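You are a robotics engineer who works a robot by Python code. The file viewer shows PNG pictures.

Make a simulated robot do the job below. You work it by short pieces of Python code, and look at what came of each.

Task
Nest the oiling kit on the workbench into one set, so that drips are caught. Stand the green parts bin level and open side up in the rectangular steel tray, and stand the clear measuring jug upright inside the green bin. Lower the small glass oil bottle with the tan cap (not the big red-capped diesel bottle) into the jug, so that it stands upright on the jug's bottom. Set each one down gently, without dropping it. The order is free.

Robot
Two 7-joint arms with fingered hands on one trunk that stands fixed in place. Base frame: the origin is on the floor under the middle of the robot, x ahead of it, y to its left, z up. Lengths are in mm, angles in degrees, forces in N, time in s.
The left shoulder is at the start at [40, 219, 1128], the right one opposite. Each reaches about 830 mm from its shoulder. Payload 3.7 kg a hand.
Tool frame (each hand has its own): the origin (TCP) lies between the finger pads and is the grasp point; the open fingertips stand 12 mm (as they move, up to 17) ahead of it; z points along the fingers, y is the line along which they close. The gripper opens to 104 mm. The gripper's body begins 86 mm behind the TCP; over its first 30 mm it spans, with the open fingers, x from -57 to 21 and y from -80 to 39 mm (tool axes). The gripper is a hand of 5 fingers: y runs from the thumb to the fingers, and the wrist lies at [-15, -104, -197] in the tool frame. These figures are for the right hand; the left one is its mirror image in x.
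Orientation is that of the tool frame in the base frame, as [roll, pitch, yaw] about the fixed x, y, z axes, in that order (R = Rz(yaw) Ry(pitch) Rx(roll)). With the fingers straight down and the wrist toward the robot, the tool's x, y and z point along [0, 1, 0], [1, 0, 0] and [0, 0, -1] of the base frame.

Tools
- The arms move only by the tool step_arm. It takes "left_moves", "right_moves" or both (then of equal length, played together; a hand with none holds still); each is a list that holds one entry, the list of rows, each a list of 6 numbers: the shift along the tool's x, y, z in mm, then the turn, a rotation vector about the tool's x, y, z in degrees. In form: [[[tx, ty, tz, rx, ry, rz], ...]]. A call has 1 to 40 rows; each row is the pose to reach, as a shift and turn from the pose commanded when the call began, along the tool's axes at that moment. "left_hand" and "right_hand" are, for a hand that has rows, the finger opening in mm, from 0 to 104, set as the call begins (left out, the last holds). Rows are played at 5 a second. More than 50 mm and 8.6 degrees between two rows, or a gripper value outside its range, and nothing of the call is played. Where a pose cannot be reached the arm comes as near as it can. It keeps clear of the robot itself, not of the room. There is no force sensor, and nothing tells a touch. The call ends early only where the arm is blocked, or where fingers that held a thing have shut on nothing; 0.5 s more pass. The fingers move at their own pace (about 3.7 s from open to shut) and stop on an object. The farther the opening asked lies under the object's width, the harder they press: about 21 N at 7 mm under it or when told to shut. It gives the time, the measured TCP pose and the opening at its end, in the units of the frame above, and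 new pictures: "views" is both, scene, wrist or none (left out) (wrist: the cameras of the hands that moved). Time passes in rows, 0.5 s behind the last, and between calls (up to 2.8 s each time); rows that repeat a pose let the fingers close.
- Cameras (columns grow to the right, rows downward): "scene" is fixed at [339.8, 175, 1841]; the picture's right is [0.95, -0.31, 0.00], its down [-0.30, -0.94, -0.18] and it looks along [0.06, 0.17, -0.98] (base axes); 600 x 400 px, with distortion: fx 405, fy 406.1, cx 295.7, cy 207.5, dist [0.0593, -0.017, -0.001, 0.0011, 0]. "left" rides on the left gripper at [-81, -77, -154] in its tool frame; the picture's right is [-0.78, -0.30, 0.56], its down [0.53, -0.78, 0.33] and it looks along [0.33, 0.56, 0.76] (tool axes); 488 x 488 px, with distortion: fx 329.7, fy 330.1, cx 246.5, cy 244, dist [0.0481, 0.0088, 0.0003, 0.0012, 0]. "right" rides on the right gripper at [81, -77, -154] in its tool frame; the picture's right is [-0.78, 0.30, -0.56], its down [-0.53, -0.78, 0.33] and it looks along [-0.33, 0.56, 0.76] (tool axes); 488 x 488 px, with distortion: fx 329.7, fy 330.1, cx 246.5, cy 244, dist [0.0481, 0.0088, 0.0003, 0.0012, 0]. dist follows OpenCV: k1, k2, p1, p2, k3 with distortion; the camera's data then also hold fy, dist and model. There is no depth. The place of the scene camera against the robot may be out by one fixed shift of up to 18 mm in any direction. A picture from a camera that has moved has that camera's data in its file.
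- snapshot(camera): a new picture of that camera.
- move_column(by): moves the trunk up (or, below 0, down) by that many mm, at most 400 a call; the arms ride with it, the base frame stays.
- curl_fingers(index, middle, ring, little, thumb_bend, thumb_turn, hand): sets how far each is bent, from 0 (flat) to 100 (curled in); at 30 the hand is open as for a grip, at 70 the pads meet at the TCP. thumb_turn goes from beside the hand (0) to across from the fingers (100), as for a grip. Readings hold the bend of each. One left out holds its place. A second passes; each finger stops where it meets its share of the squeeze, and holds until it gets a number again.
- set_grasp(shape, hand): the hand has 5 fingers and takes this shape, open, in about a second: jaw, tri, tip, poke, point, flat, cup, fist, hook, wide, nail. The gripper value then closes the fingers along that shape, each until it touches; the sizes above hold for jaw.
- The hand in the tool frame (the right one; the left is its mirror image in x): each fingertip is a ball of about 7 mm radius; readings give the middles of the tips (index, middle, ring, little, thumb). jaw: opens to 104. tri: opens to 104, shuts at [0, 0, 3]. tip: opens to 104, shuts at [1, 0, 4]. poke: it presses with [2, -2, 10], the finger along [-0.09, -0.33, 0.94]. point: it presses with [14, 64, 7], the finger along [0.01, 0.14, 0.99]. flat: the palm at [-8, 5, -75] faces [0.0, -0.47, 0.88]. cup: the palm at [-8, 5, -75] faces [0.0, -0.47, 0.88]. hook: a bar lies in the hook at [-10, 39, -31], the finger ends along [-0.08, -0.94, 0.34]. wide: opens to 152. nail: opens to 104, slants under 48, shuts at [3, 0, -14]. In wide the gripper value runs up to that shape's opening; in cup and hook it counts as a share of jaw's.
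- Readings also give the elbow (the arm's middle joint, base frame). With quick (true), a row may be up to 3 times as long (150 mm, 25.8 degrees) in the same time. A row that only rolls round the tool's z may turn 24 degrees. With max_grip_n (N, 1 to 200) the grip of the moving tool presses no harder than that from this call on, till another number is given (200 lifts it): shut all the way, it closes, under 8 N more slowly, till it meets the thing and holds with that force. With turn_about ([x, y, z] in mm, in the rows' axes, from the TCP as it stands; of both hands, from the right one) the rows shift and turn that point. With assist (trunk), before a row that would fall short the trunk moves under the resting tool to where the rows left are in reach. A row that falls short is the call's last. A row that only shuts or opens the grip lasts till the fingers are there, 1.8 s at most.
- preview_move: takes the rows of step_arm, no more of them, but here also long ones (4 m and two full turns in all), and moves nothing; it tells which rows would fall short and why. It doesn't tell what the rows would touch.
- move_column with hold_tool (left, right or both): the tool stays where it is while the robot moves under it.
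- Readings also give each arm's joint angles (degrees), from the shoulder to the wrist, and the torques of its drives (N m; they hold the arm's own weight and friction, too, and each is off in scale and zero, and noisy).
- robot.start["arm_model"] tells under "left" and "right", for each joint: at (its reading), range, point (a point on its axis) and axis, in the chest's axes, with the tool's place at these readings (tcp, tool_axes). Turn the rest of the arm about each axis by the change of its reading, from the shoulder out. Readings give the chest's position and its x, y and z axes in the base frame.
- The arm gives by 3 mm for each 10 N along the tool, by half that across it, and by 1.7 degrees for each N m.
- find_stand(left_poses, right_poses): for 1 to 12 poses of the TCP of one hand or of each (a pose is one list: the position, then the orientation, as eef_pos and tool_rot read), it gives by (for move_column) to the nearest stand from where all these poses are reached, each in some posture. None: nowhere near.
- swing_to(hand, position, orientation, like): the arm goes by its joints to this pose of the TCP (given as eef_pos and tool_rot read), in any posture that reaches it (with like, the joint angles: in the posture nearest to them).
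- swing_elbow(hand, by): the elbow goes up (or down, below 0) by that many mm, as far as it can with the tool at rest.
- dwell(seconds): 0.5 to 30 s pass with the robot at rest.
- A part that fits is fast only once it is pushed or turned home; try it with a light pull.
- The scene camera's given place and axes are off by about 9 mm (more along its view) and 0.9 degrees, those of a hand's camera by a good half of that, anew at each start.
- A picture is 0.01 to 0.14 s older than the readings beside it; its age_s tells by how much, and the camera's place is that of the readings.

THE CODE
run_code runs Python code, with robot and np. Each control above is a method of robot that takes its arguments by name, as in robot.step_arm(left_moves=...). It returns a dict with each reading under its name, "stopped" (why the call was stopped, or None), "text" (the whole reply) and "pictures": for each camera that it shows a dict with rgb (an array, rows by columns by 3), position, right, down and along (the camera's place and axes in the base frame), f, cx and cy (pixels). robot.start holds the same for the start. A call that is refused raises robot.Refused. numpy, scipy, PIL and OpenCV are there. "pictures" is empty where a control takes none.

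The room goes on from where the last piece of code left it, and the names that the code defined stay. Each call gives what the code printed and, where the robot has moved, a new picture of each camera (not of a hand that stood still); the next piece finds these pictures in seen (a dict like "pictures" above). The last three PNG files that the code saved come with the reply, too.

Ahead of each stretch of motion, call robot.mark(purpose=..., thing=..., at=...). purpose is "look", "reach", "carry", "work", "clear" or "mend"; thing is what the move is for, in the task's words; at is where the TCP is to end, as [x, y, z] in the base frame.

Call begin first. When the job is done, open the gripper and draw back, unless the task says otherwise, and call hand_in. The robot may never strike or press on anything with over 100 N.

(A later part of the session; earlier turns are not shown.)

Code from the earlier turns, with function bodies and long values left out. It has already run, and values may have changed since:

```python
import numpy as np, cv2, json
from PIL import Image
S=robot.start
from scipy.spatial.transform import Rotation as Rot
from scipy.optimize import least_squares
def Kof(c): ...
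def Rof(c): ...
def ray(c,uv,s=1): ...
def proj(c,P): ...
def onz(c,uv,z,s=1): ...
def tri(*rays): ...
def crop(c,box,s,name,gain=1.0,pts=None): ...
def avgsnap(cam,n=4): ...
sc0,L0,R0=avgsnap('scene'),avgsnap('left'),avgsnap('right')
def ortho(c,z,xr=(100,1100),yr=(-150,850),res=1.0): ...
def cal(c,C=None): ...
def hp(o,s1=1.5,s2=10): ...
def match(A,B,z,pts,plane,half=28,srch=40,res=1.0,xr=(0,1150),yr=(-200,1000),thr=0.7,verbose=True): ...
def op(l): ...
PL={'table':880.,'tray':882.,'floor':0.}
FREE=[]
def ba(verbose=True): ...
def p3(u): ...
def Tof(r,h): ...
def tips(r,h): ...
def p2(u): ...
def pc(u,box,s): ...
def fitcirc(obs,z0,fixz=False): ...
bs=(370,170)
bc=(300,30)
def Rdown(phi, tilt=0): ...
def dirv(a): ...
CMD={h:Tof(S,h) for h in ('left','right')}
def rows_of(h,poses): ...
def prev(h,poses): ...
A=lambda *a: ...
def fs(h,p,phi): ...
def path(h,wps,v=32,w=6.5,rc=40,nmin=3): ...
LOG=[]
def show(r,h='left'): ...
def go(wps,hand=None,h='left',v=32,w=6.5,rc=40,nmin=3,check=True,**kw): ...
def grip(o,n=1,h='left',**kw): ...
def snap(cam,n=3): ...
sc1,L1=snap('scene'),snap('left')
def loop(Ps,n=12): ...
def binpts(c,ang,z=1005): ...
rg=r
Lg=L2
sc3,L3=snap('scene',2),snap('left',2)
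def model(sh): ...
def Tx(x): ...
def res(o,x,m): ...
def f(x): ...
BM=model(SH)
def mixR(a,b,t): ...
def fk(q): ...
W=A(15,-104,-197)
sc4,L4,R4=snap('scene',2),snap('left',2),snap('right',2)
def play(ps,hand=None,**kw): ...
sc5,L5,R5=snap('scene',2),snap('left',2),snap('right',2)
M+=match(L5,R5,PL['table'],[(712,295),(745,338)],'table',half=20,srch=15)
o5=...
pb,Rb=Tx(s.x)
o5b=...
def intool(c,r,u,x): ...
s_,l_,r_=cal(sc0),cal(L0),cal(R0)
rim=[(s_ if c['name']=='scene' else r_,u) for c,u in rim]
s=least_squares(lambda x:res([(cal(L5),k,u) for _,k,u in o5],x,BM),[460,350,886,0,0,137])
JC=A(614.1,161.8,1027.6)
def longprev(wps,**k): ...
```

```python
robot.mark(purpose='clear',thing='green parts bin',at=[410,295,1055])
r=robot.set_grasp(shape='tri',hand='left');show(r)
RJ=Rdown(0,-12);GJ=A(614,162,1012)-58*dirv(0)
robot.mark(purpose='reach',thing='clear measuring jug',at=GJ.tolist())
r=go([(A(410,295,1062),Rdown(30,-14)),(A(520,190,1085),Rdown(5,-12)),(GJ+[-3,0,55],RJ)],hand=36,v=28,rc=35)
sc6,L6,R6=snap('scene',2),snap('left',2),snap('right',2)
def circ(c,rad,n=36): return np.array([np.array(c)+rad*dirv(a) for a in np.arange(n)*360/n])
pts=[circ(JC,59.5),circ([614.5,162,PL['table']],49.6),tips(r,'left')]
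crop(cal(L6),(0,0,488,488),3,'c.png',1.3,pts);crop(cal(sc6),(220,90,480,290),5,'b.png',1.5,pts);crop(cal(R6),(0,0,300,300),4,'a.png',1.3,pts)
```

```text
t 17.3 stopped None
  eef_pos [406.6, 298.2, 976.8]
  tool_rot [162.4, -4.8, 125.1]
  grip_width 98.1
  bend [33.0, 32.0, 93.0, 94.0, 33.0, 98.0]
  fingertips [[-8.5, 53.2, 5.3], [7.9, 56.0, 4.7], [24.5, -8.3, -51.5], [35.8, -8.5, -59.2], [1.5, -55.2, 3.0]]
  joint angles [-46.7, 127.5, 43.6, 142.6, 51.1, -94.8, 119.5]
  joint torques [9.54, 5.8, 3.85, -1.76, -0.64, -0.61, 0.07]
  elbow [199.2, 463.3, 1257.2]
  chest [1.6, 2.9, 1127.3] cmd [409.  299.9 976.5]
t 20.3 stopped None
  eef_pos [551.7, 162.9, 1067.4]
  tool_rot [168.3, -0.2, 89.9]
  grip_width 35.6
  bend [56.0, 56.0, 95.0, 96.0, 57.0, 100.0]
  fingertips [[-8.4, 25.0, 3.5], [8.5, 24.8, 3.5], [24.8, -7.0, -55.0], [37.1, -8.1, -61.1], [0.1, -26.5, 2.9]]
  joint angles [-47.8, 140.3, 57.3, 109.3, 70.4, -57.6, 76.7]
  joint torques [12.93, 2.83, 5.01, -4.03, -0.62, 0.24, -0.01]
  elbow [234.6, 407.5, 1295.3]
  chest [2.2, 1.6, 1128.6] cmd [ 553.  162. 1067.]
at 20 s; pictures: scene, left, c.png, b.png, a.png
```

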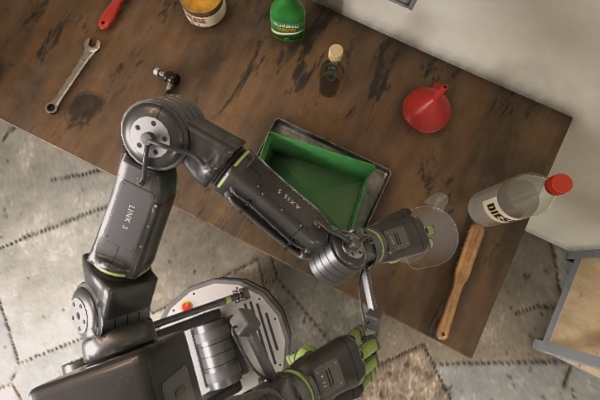

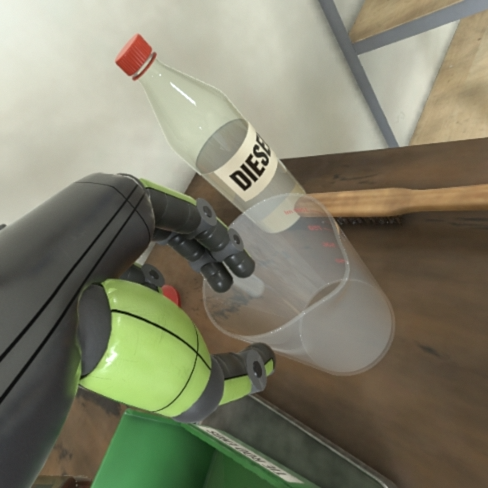

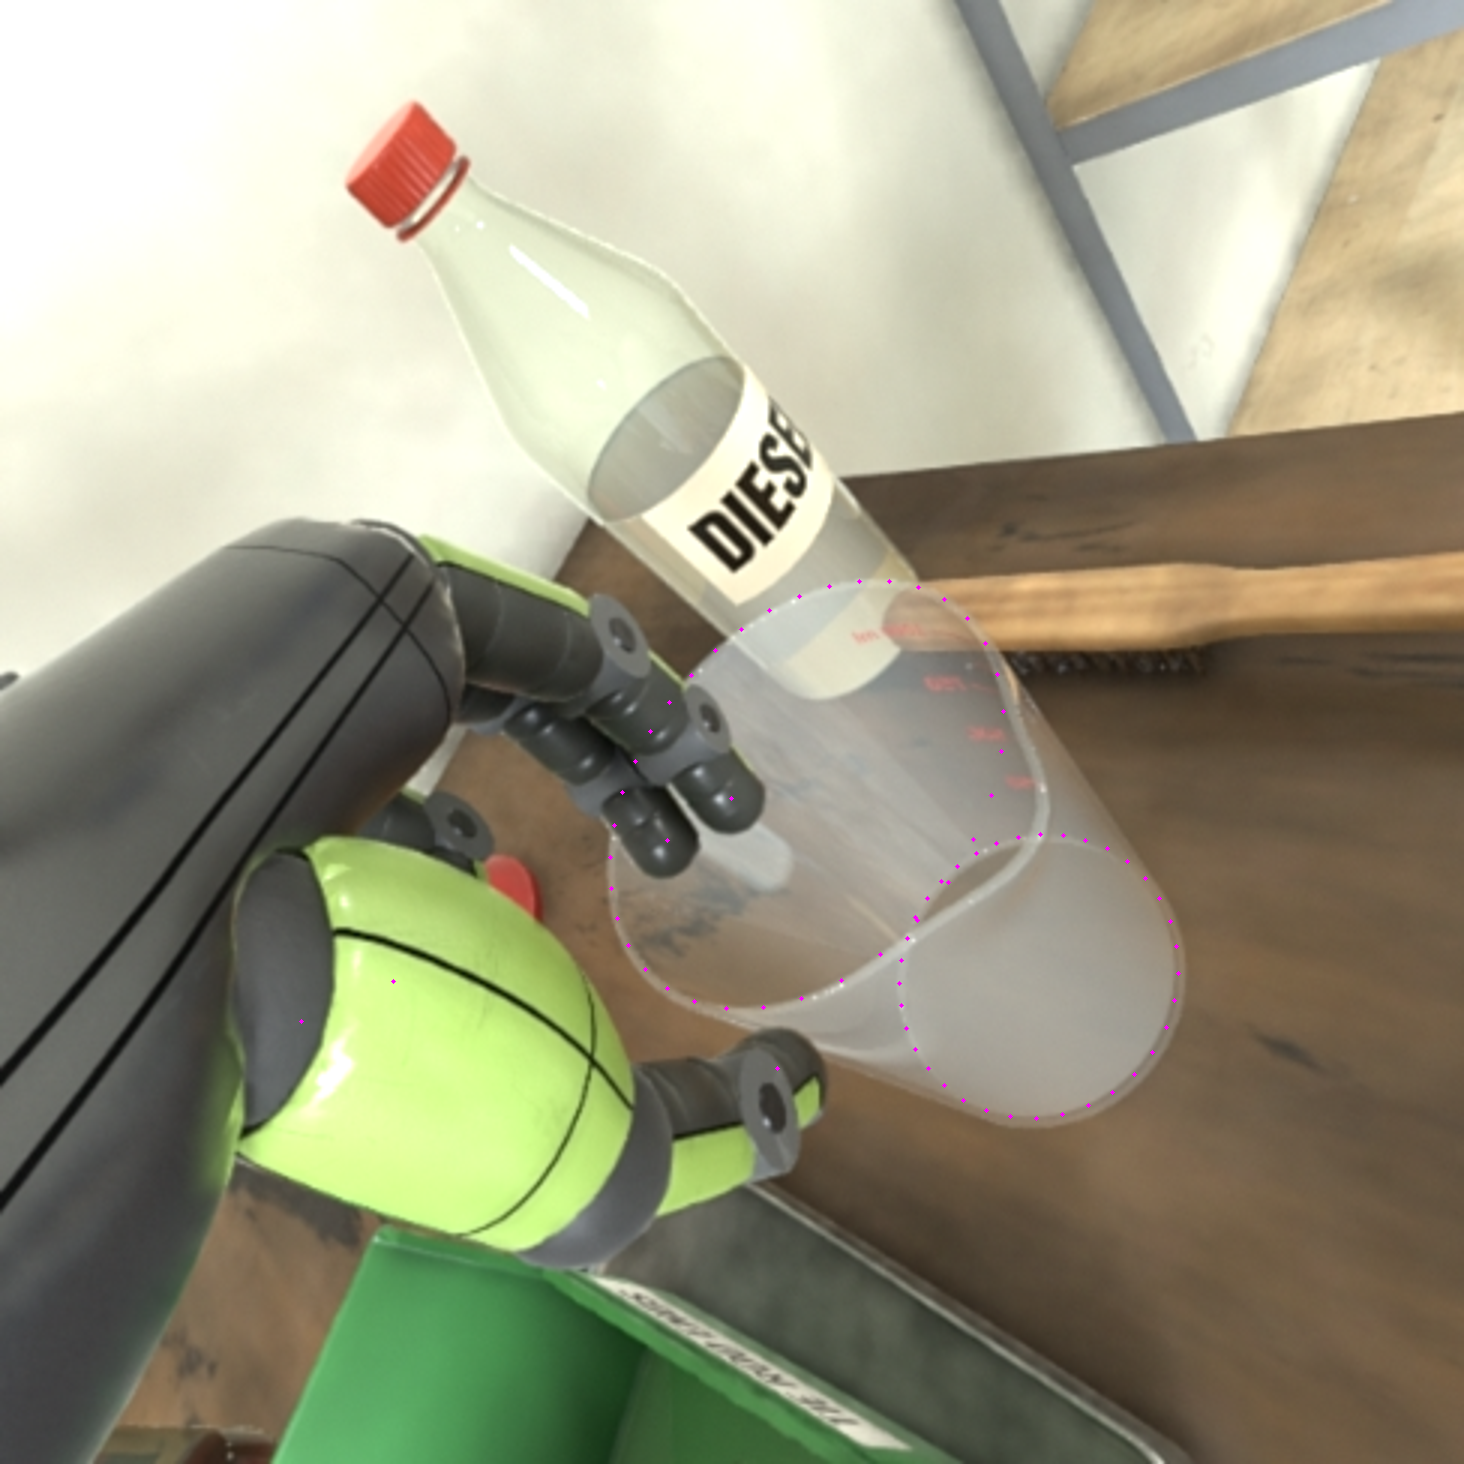

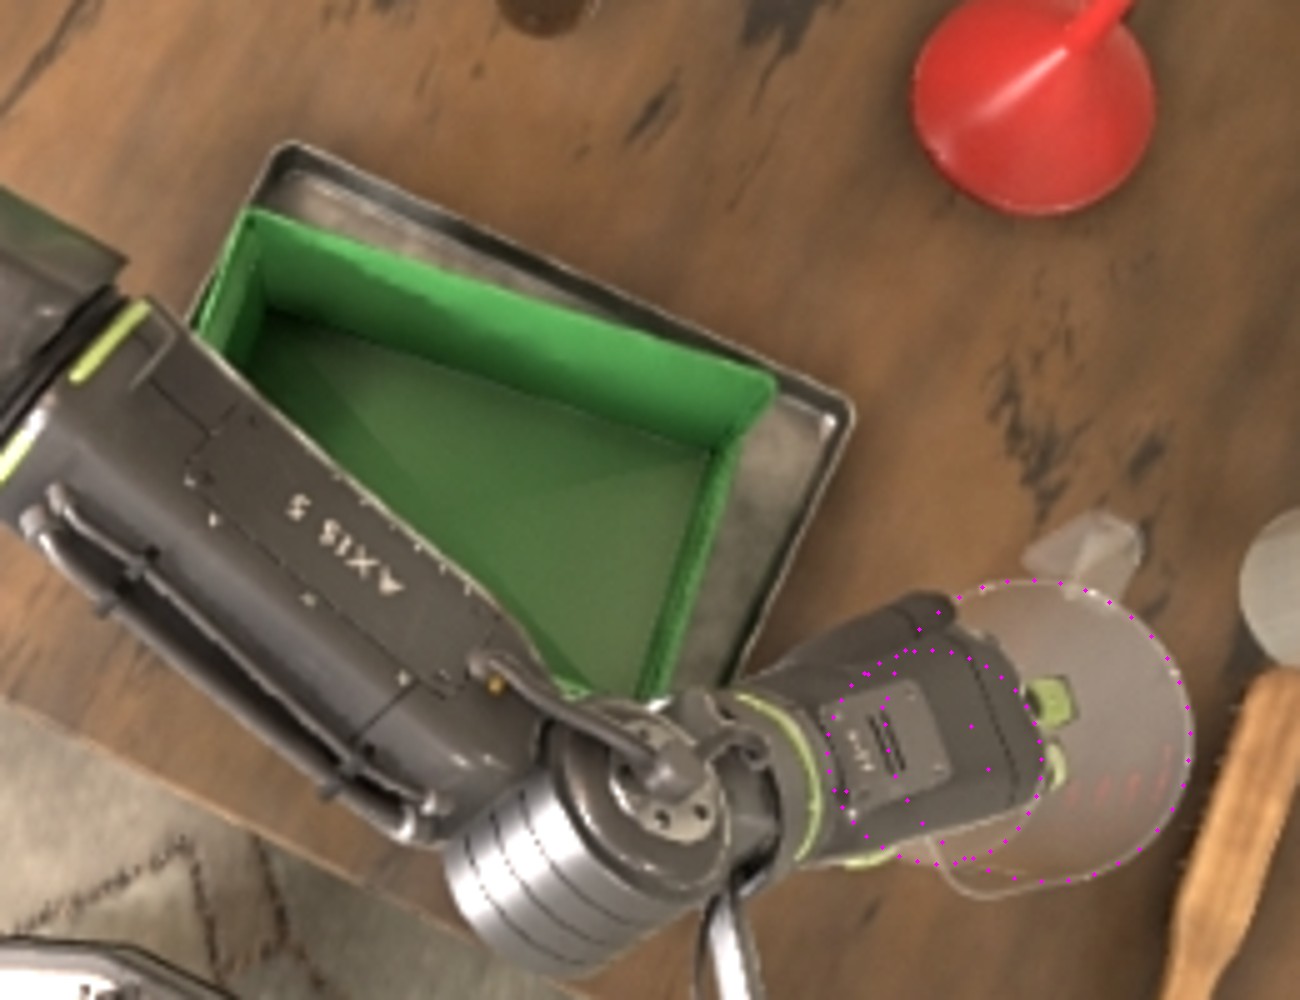

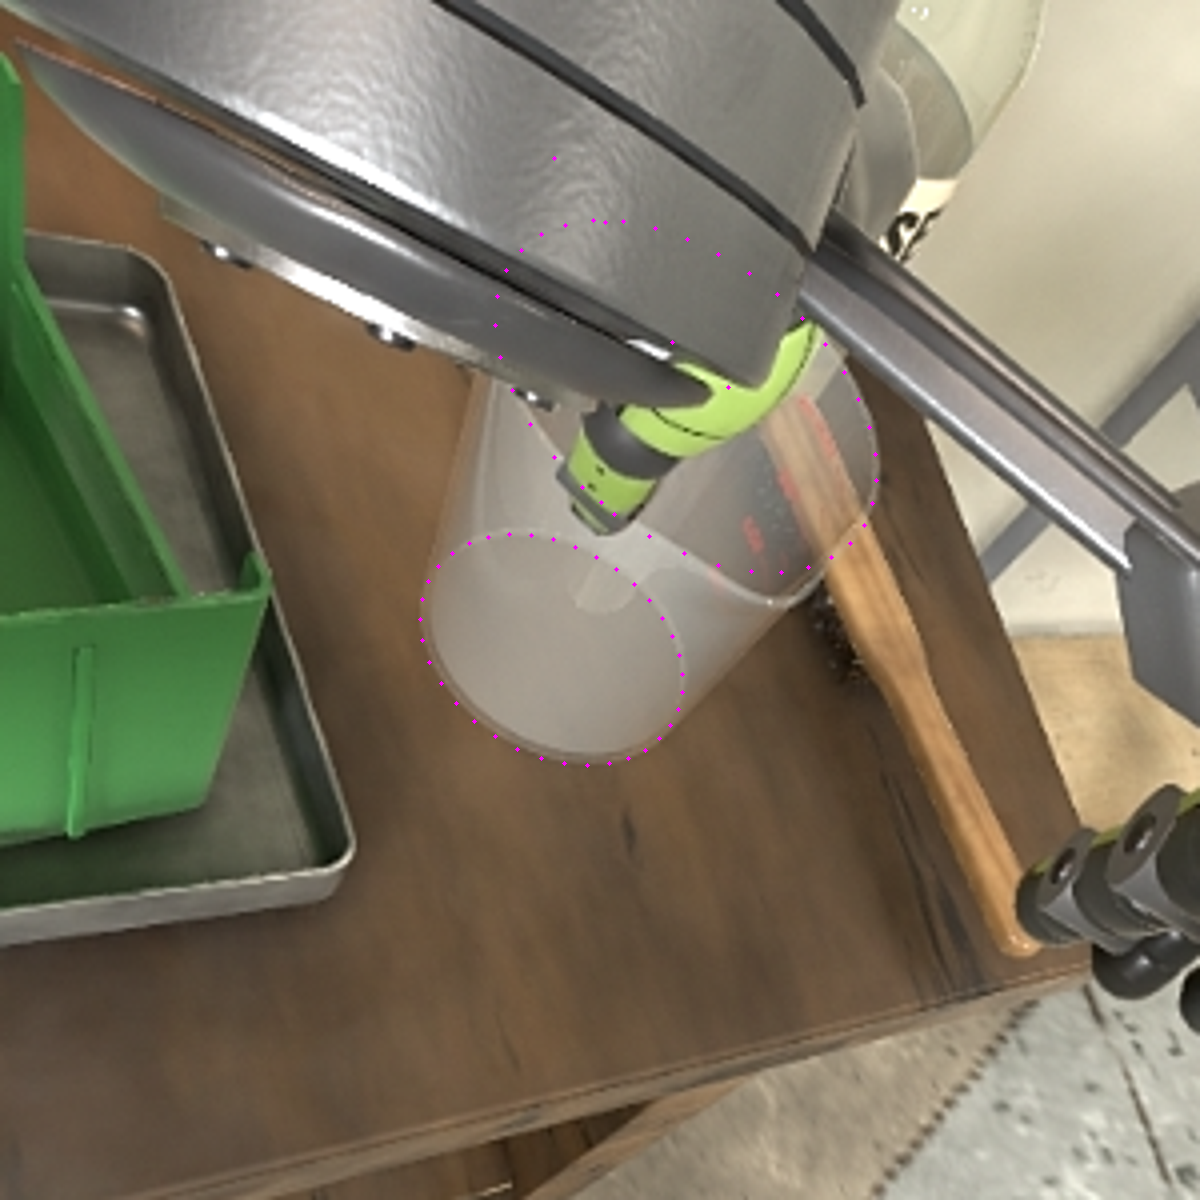

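```python
o6=[(cal(sc6),k,pc(u,(220,90),5)) for k,u in dict(FRt=(246,206),NRt=(779,378)).items()]+[(cal(R6),k,pc(u,(0,0),4)) for k,u in dict(NLt=(270,592),NLb=(202,805),rt0=(85,648),rb0=(75,835),NRt=(6,55)).items()]+[(cal(L6),'NRt',p3((378,1229)))]
s=least_squares(lambda x:res(o6,x,BM),[460,350,886,0,0,137]);print(s.x,abs(s.fun).max());pb,Rb=Tx(s.x)
s=least_squares(lambda x:res(o6,np.r_[x[:3],0,0,x[3]],BM),[460,350,886,137]);print(s.x,abs(s.fun).max());pb,Rb=Tx(np.r_[s.x[:3],0,0,s.x[3]])
TC=np.array([onz(cal(sc0),u,910,3) for u in [(835,351),(1175,513),(1057,763),(710,590)]]);tc=TC.mean(0)
print('tray',(TC-tc)@dirv(135.2),(TC-tc)@dirv(45.2))
for k in ('FLb','FRb','NLb','NRb'):
    p=pb+Rb@BM[k]-tc;print(k,round(p@dirv(135.2),1),round(p@dirv(45.2),1))
d=np.abs(sc6['rgb']-sc0['rgb'])[90:290,220:480];Image.fromarray(np.clip(d*4,0,255).astype(np.uint8)).resize((1040,800)).save('a.png')
```

```text
[432.7 340.1 891.8  -0.2   0.6 142.8] 2.9113857545596034
[431.4 340.2 893.2 143. ] 2.90468217244279
tray [ 147.6 -147.4 -147.4  147.1] [ 106.9  107.5 -107.5 -106.9]
FLb 105.3 -109.4
FRb 124.9 33.3
NLb -115.6 -79.1
NRb -96.0 63.6
at 20 s; pictures: a.png
```

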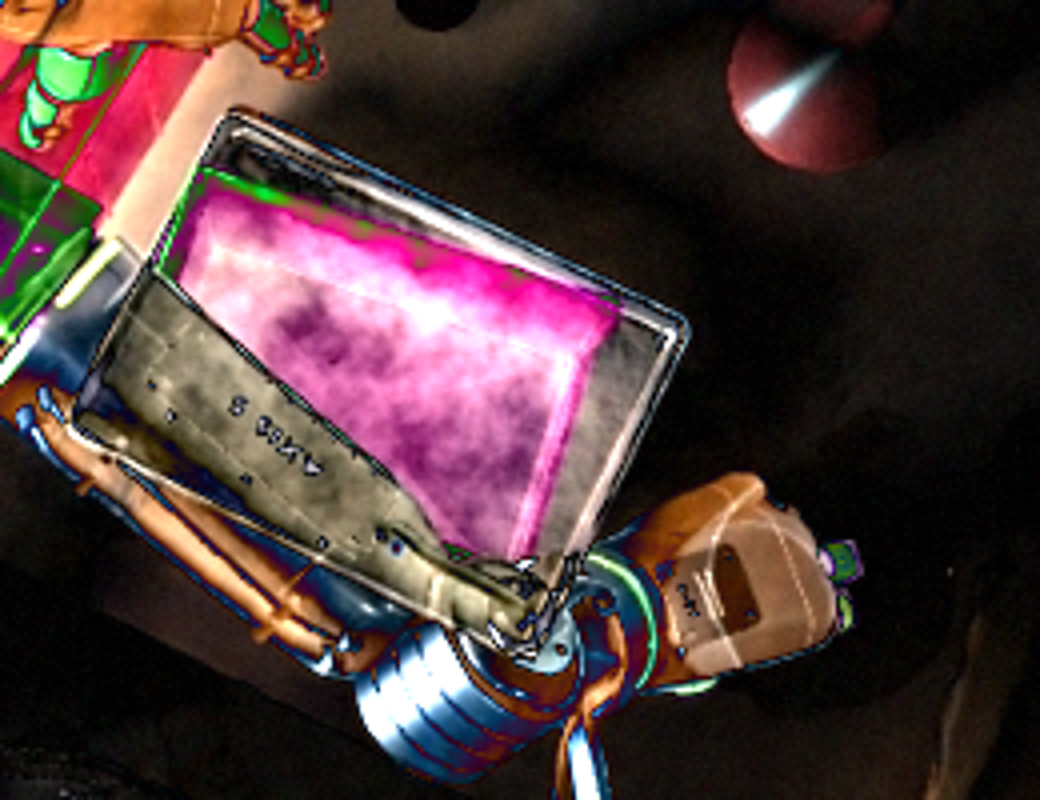

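```python
GJ=A(556.5,161.5,1010)
robot.mark(purpose='reach',thing='clear measuring jug',at=GJ.tolist())
r=go([(GJ,RJ)],hand=24,v=22)
r=grip(0,1)
rj=r
sc7,L7,R7=snap('scene',2),snap('left',2),snap('right',2)
pts=[circ(JC,59.5),circ([614.5,162,PL['table']],49.6)]
crop(cal(L7),(0,0,488,488),3,'c.png',1.3,pts);crop(cal(R7),(0,0,300,300),4,'a.png',1.3,pts)
```

```text
t 21.7 stopped None
  eef_pos [554.5, 159.9, 1010.1]
  tool_rot [168.2, -0.1, 90.0]
  grip_width 23.0
  bend [61.0, 61.0, 95.0, 96.0, 61.0, 100.0]
  fingertips [[-8.8, 19.2, 3.3], [8.9, 18.9, 3.3], [24.8, -7.0, -55.0], [35.1, -8.1, -61.9], [0.5, -18.8, 3.1]]
  joint angles [-54.4, 140.7, 55.1, 111.4, 60.1, -55.6, 84.7]
  joint torques [13.86, 2.56, 5.04, -3.29, -0.59, 0.08, -0.04]
  elbow [256.0, 406.2, 1268.1]
  chest [2.2, 1.6, 1128.2] cmd [ 556.5  161.5 1010. ]
t 23.0 stopped None
  eef_pos [555.0, 159.7, 1010.2]
  tool_rot [168.2, -0.1, 90.0]
  grip_width 0.9
  bend [70.0, 70.0, 96.0, 97.0, 69.0, 100.0]
  fingertips [[-7.7, 5.9, 4.1], [8.6, 7.9, 2.9], [24.8, -6.5, -57.3], [37.0, -7.3, -63.1], [-0.1, -8.0, 3.0]]
  joint angles [-54.4, 140.7, 55.1, 111.3, 60.1, -55.5, 84.7]
  joint torques [12.95, 3.47, 5.08, -3.46, -0.8, 0.06, 0.09]
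  elbow [256.1, 407.6, 1267.2]
  chest [2.2, 1.6, 1128.1] cmd [ 556.5  161.5 1010. ]
at 23 s; pictures: scene, left, c.png, a.png
```

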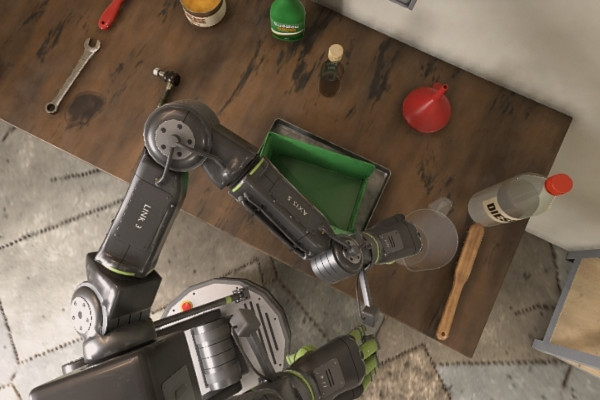

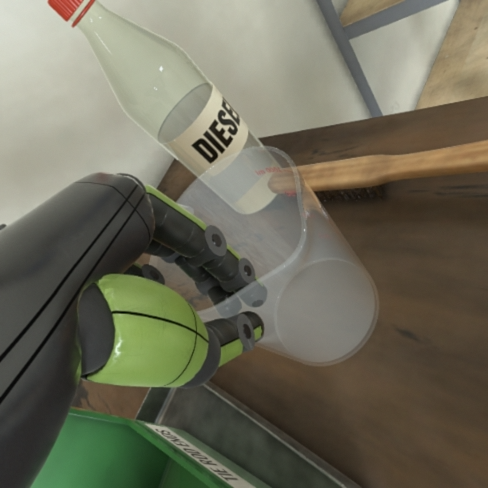

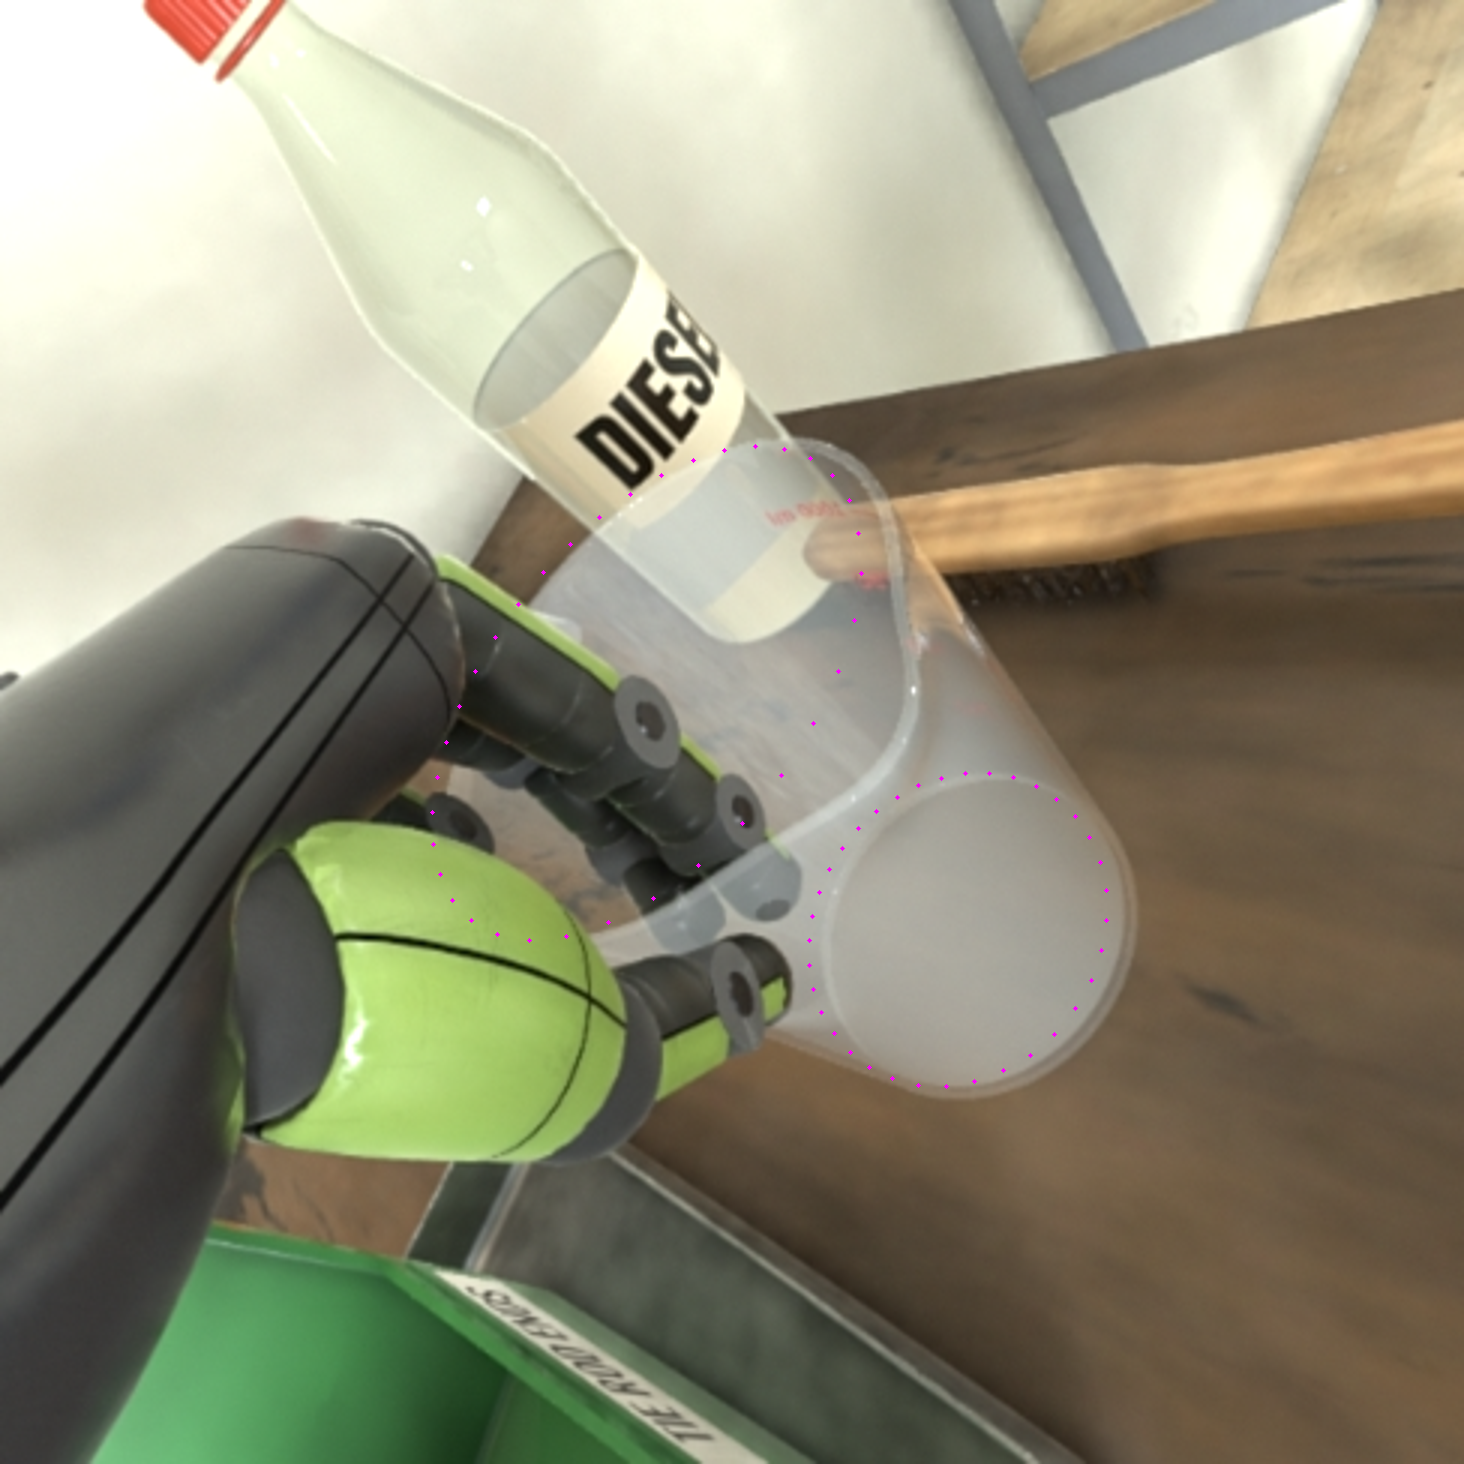

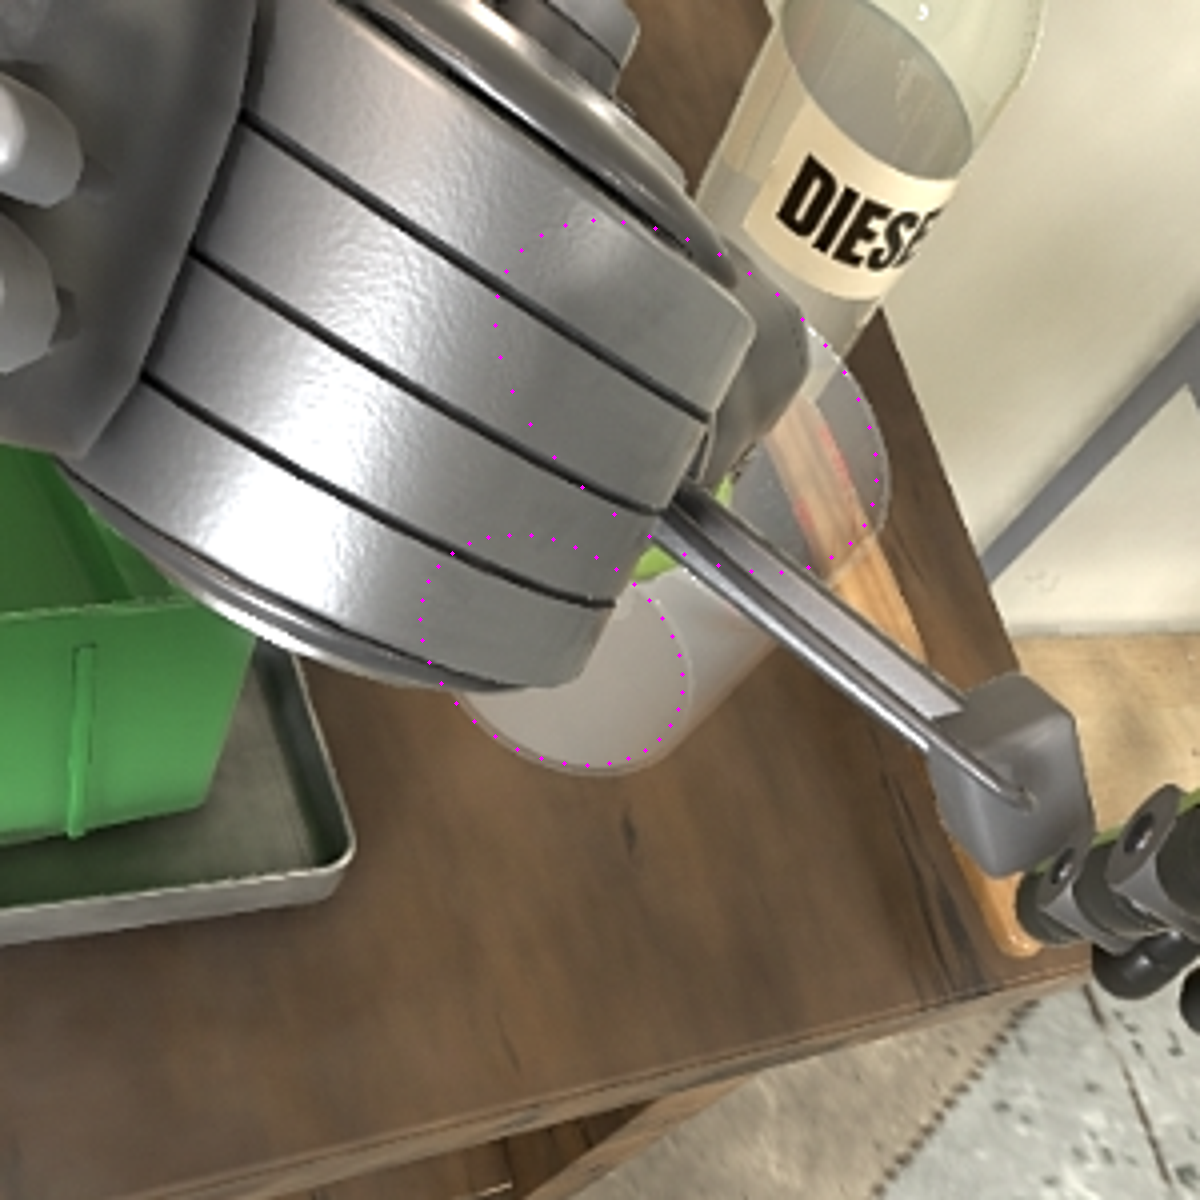

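```python
robot.mark(purpose='carry',thing='clear measuring jug',at=[405,405,1017])
r=go([(GJ+[0,0,50],RJ),(GJ+[-8,25,155],Rdown(-12,-12))],v=22,rc=30)
sc8,L8,R8=snap('scene',2),snap('left',2),snap('right',2)
def carry(P,r0,r1):
    p0,R0_=Tof(r0,'left');p1,R1=Tof(r1,'left');return (np.array(P)-p0)@R0_@R1.T+p1
pts=[carry(circ(JC+[-1,-6,0],59.5),rj,r),carry(circ([613.5,156,PL['table']],49.6),rj,r)]
crop(cal(L8),(0,0,488,488),3,'c.png',1.3,pts);crop(cal(sc8),(220,90,520,290),5,'b.png',1.5,pts);crop(cal(R8),(0,0,360,300),3,'a.png',1.3,pts)
```

```text
t 25.5 stopped None
  eef_pos [545.7, 185.6, 1165.6]
  tool_rot [168.1, -0.1, 77.8]
  grip_width 1.0
  bend [69.0, 70.0, 100.0, 100.0, 70.0, 100.0]
  fingertips [[-7.5, 6.8, 3.6], [14.3, 6.0, 4.0], [25.5, -4.1, -65.8], [37.5, -5.5, -70.0], [1.1, -6.9, 2.0]]
  joint angles [-40.9, 134.6, 63.2, 99.6, 92.0, -56.7, 43.8]
  joint torques [12.77, 5.12, 6.0, -4.62, -0.6, 0.85, 0.11]
  elbow [201.0, 431.7, 1303.5]
  chest [2.0, 1.5, 1126.9] cmd [ 548.5  186.5 1165. ]
at 25 s; pictures: scene, left, c.png, b.png, a.png
```

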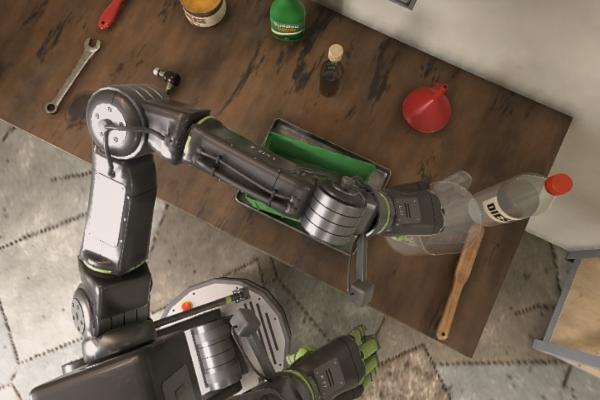

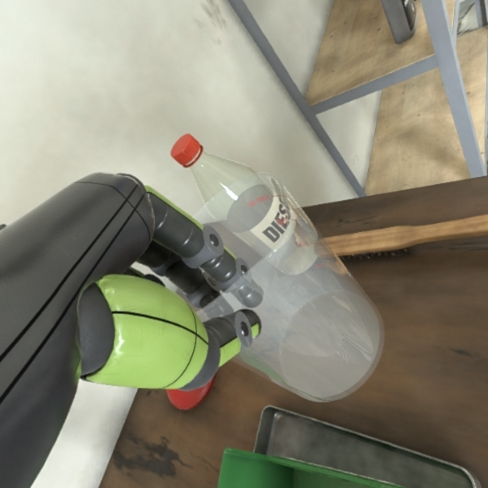

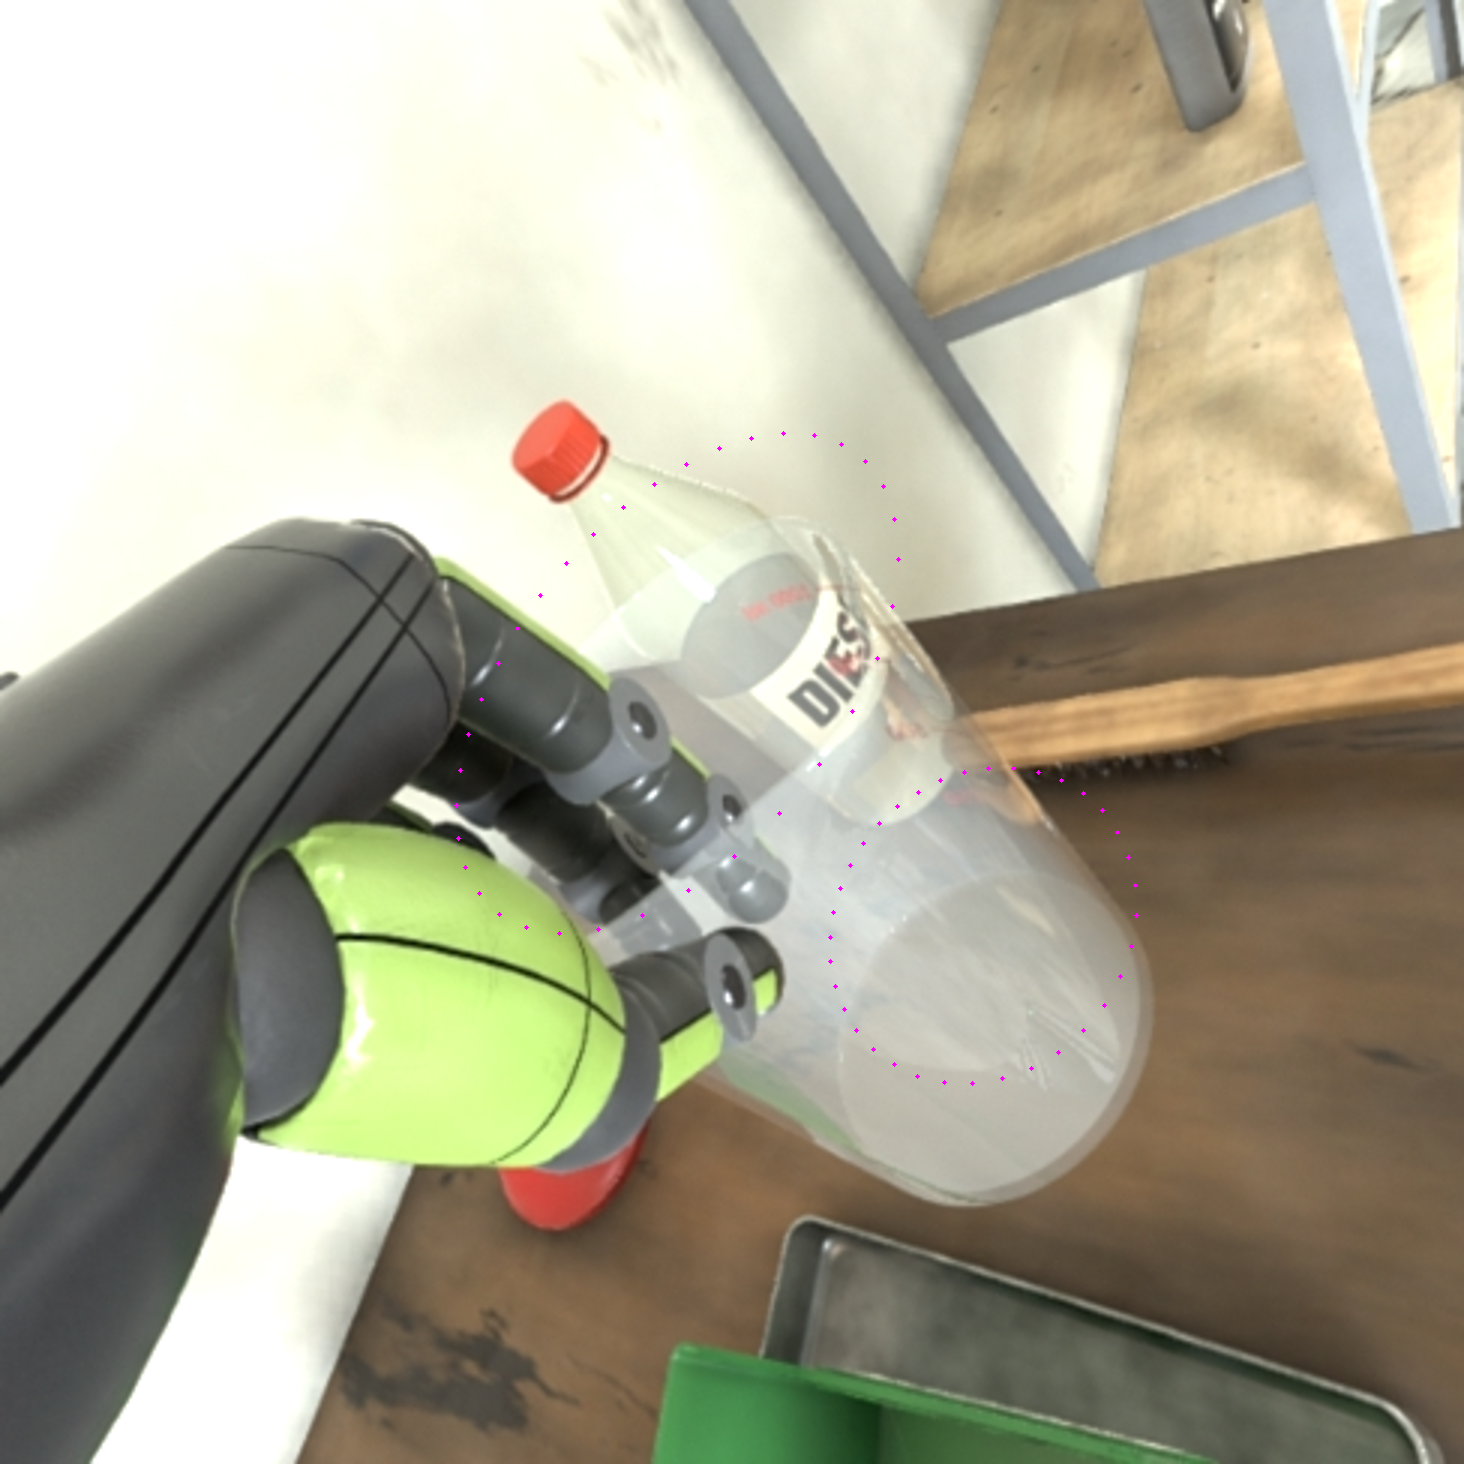

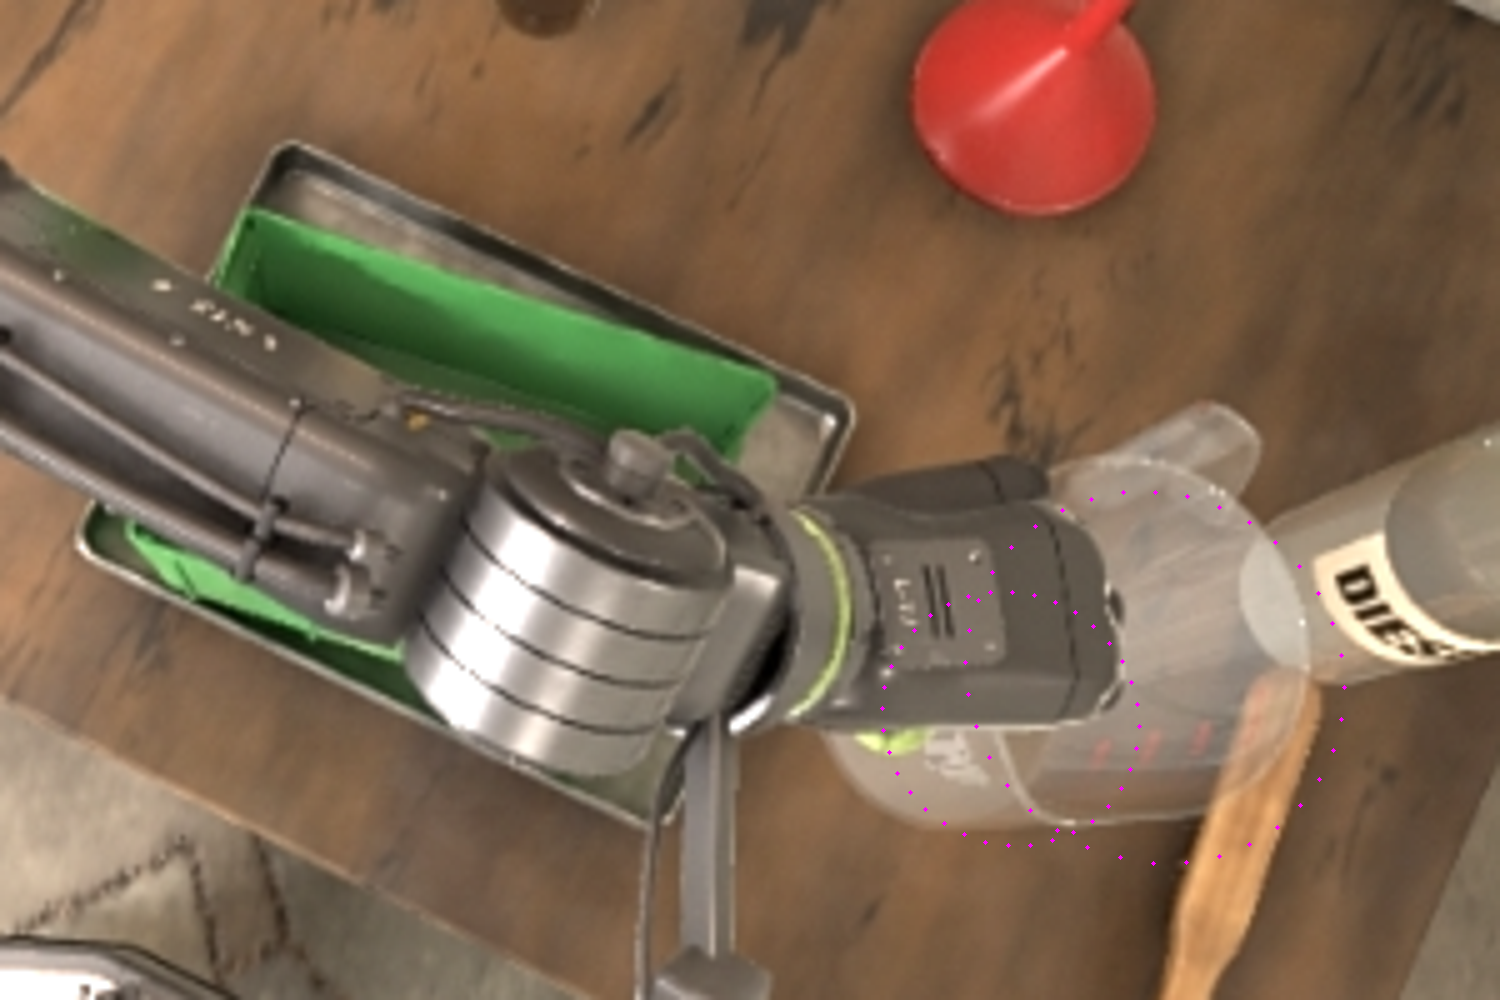

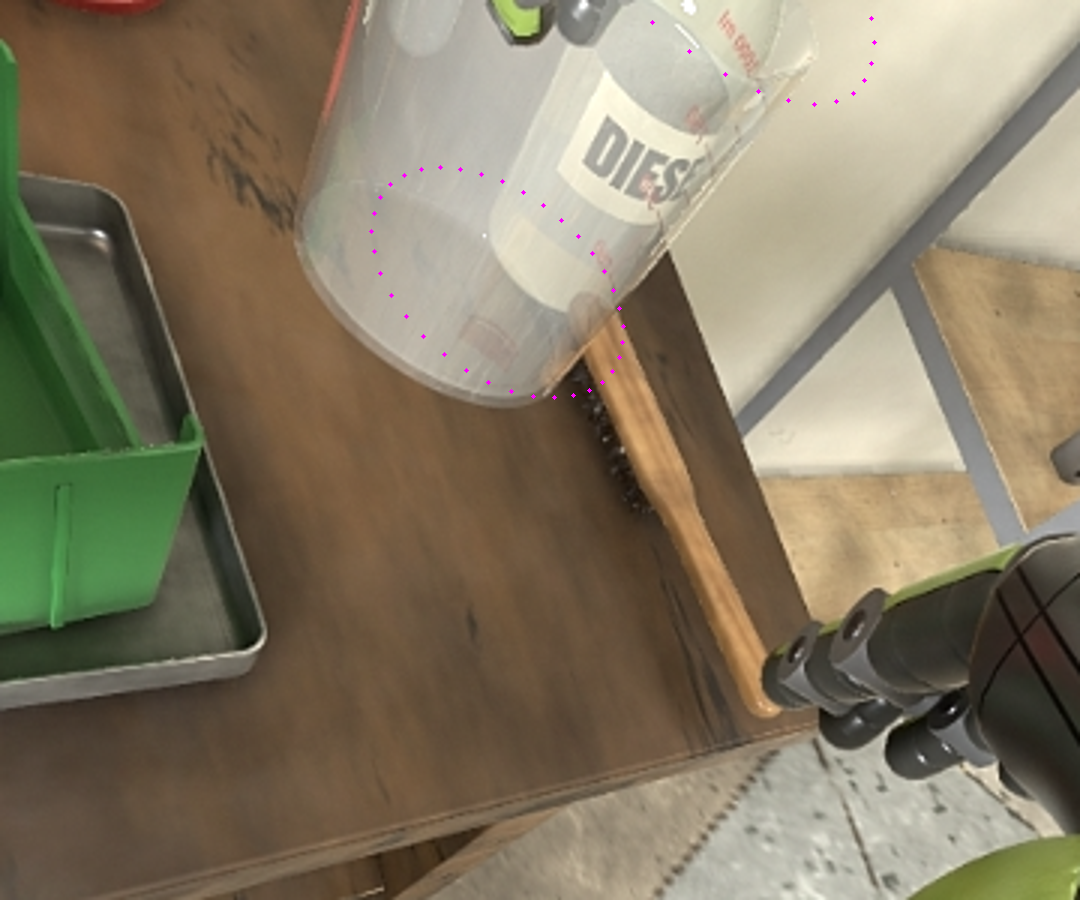

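```python
JH=145.5
def jugfit(rim,bot,pp,x0):
    def f(x):
        p,Rm=Tx(x);o=[]
        for L_,h,rad in ((rim,JH,59.5),(bot,0,49.8)):
            C=p+circ([0,0,h],rad,720)@Rm.T;cache={}
            for c,u in L_:
                if id(c) not in cache: cache[id(c)]=proj(c,C)
                U=cache[id(c)];i=np.argmin(((U-u)**2).sum(1));t=U[(i+1)%720]-U[i-1];t/=np.linalg.norm(t);d=u-U[i];o.append(t[0]*d[1]-t[1]*d[0])
        for c,u,P in pp:o+=list((proj(c,p+Rm@P)[0]-u)*0.4)
        return o
    s=least_squares(f,x0);print(s.x,'max',np.abs(s.fun).max().round(1));return Tx(s.x)
s_,l_,r_=cal(sc8),cal(L8),cal(R8)
rim8=[(s_,pc(u,(220,90),5)) for u in [(1065,462),(1140,459),(1212,489),(1270,545),(1304,622),(1302,700),(1265,765)]]+[(l_,p3(u)) for u in [(620,610),(700,545),(790,516),(640,900),(720,838)]]
bot8=[(s_,pc(u,(220,90),5)) for u in [(822,740),(860,797),(915,826)]]+[(l_,p3(u)) for u in [(1153,1020),(1130,1110),(1060,1182),(970,1206)]]+[(r_,p3(u)) for u in [(297,245),(330,310),(400,372),(500,407)]]
HT=A(95.5,0,132);SP=A(-70.5,0,JH)
pj,Rj=jugfit(rim8,bot8,[(s_,pc((1243,418),(220,90),5),HT),(s_,pc((1038,818),(220,90),5),SP)],[575,185,1030,0,10,35])
ph,Rh=Tof(r,'left');hp_j=Rj.T@(ph-pj);hR_j=Rj.T@Rh;print('tcp in jug',hp_j)
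o8=[(s_,k,pc(u,(220,90),5)) for k,u in dict(FRt=(246,206),NRt=(779,378),FLt=(124,532)).items()]+[(r_,k,pc(u,(0,0),4)) for k,u in dict(NLt=(270,592),NLb=(202,805),rt0=(85,648),rb0=(75,835),NRt=(6,55)).items()]+[(l_,'NRt',p3((675,1346)))]
s=least_squares(lambda x:res(o8,x,BM),[460,350,886,0,0,137]);print(s.x,abs(s.fun).max())
print([onz(s_,u,1010) for _,k,u in o8[:3]])
BINC=A(432,340,0);BINA=143
for ha in (-37,-31):
    Rt=Rot.from_euler('z',ha,degrees=True).as_matrix();pt=BINC+8*dirv(BINA)+[0,0,890]
    Pe=pt+Rt@hp_j;Re=Rt@hR_j;print(Pe,Rot.from_matrix(Re).as_euler('xyz',degrees=True),Pe+Re@W)
    print(longprev([(Pe+[0,0,150],Re),(Pe,Re)],rc=5))
```

```text
[ 576.   185.2 1031.6    7.5    8.2   38.2] max 2.6
tcp in jug [-42.4  35.8 125.6]
[432.9 340.5 890.9  -0.1   0.6 143. ] 3.751311778620618
[array([ 384.3,  471. , 1010. ]), array([ 571.9,  330.8, 1010. ]), array([ 294.1,  354.3, 1010. ])]
[ 413.3  398.9 1015.6] [157.1  -1.6   3.3] [ 414.6  571.8 1157. ]
(19, 'every row is in reach')
[ 407.7  397.4 1015.6] [157.1  -1.6   9.3] [ 390.9  569.4 1157. ]
(18, 'every row is in reach')
at 25 s; pictures: scene
```

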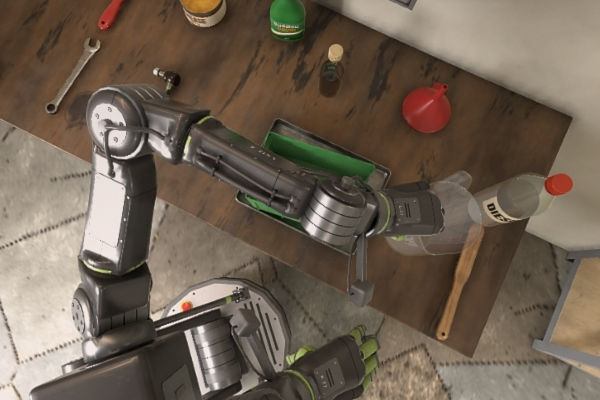

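```python
robot.mark(purpose='carry',thing='clear measuring jug',at=Pe.tolist())
p0,Ra=CMD['left']
r=go([(A(*(p0+0.75*(Pe-p0))[:2],1172),mixR(Ra,Re,0.8)),(Pe+[0,0,138],Re)],v=26,w=6,rc=40)
sc9,L9,R9=snap('scene',2),snap('left',2),snap('right',2)
def jugpts(r):
    ph,Rh=Tof(r,'left');Rj=Rh@hR_j.T;pj=ph-Rj@hp_j
    return [pj+circ([0,0,JH],59.5)@Rj.T,pj+circ([0,0,0],49.8)@Rj.T,pj+Rj@HT]
pts=jugpts(r)+[loop(binpts(BINC,BINA,1010))]
crop(cal(L9),(0,0,488,488),3,'c.png',1.3,pts);crop(cal(sc9),(220,60,420,260),6,'b.png',1.5,pts);crop(cal(R9),(0,0,200,260),4,'a.png',1.3,pts)
```

```text
t 28.8 stopped None
  eef_pos [408.2, 396.7, 1154.5]
  tool_rot [157.0, -1.6, 9.2]
  grip_width 0.3
  bend [71.0, 70.0, 100.0, 100.0, 69.0, 100.0]
  fingertips [[-5.2, 4.7, 3.8], [6.8, 6.3, 2.7], [25.5, -4.1, -65.8], [37.5, -5.5, -70.0], [2.6, -6.8, 1.4]]
  joint angles [-50.4, 105.0, 71.6, 70.8, 152.9, -97.0, -70.5]
  joint torques [9.41, 9.54, 5.43, -1.1, 1.48, 0.42, 0.04]
  elbow [121.4, 521.7, 1186.2]
  chest [1.8, 2.0, 1127.3] cmd [ 407.7  397.4 1153.6]
at 29 s; pictures: scene, left, c.png, b.png, a.png
```

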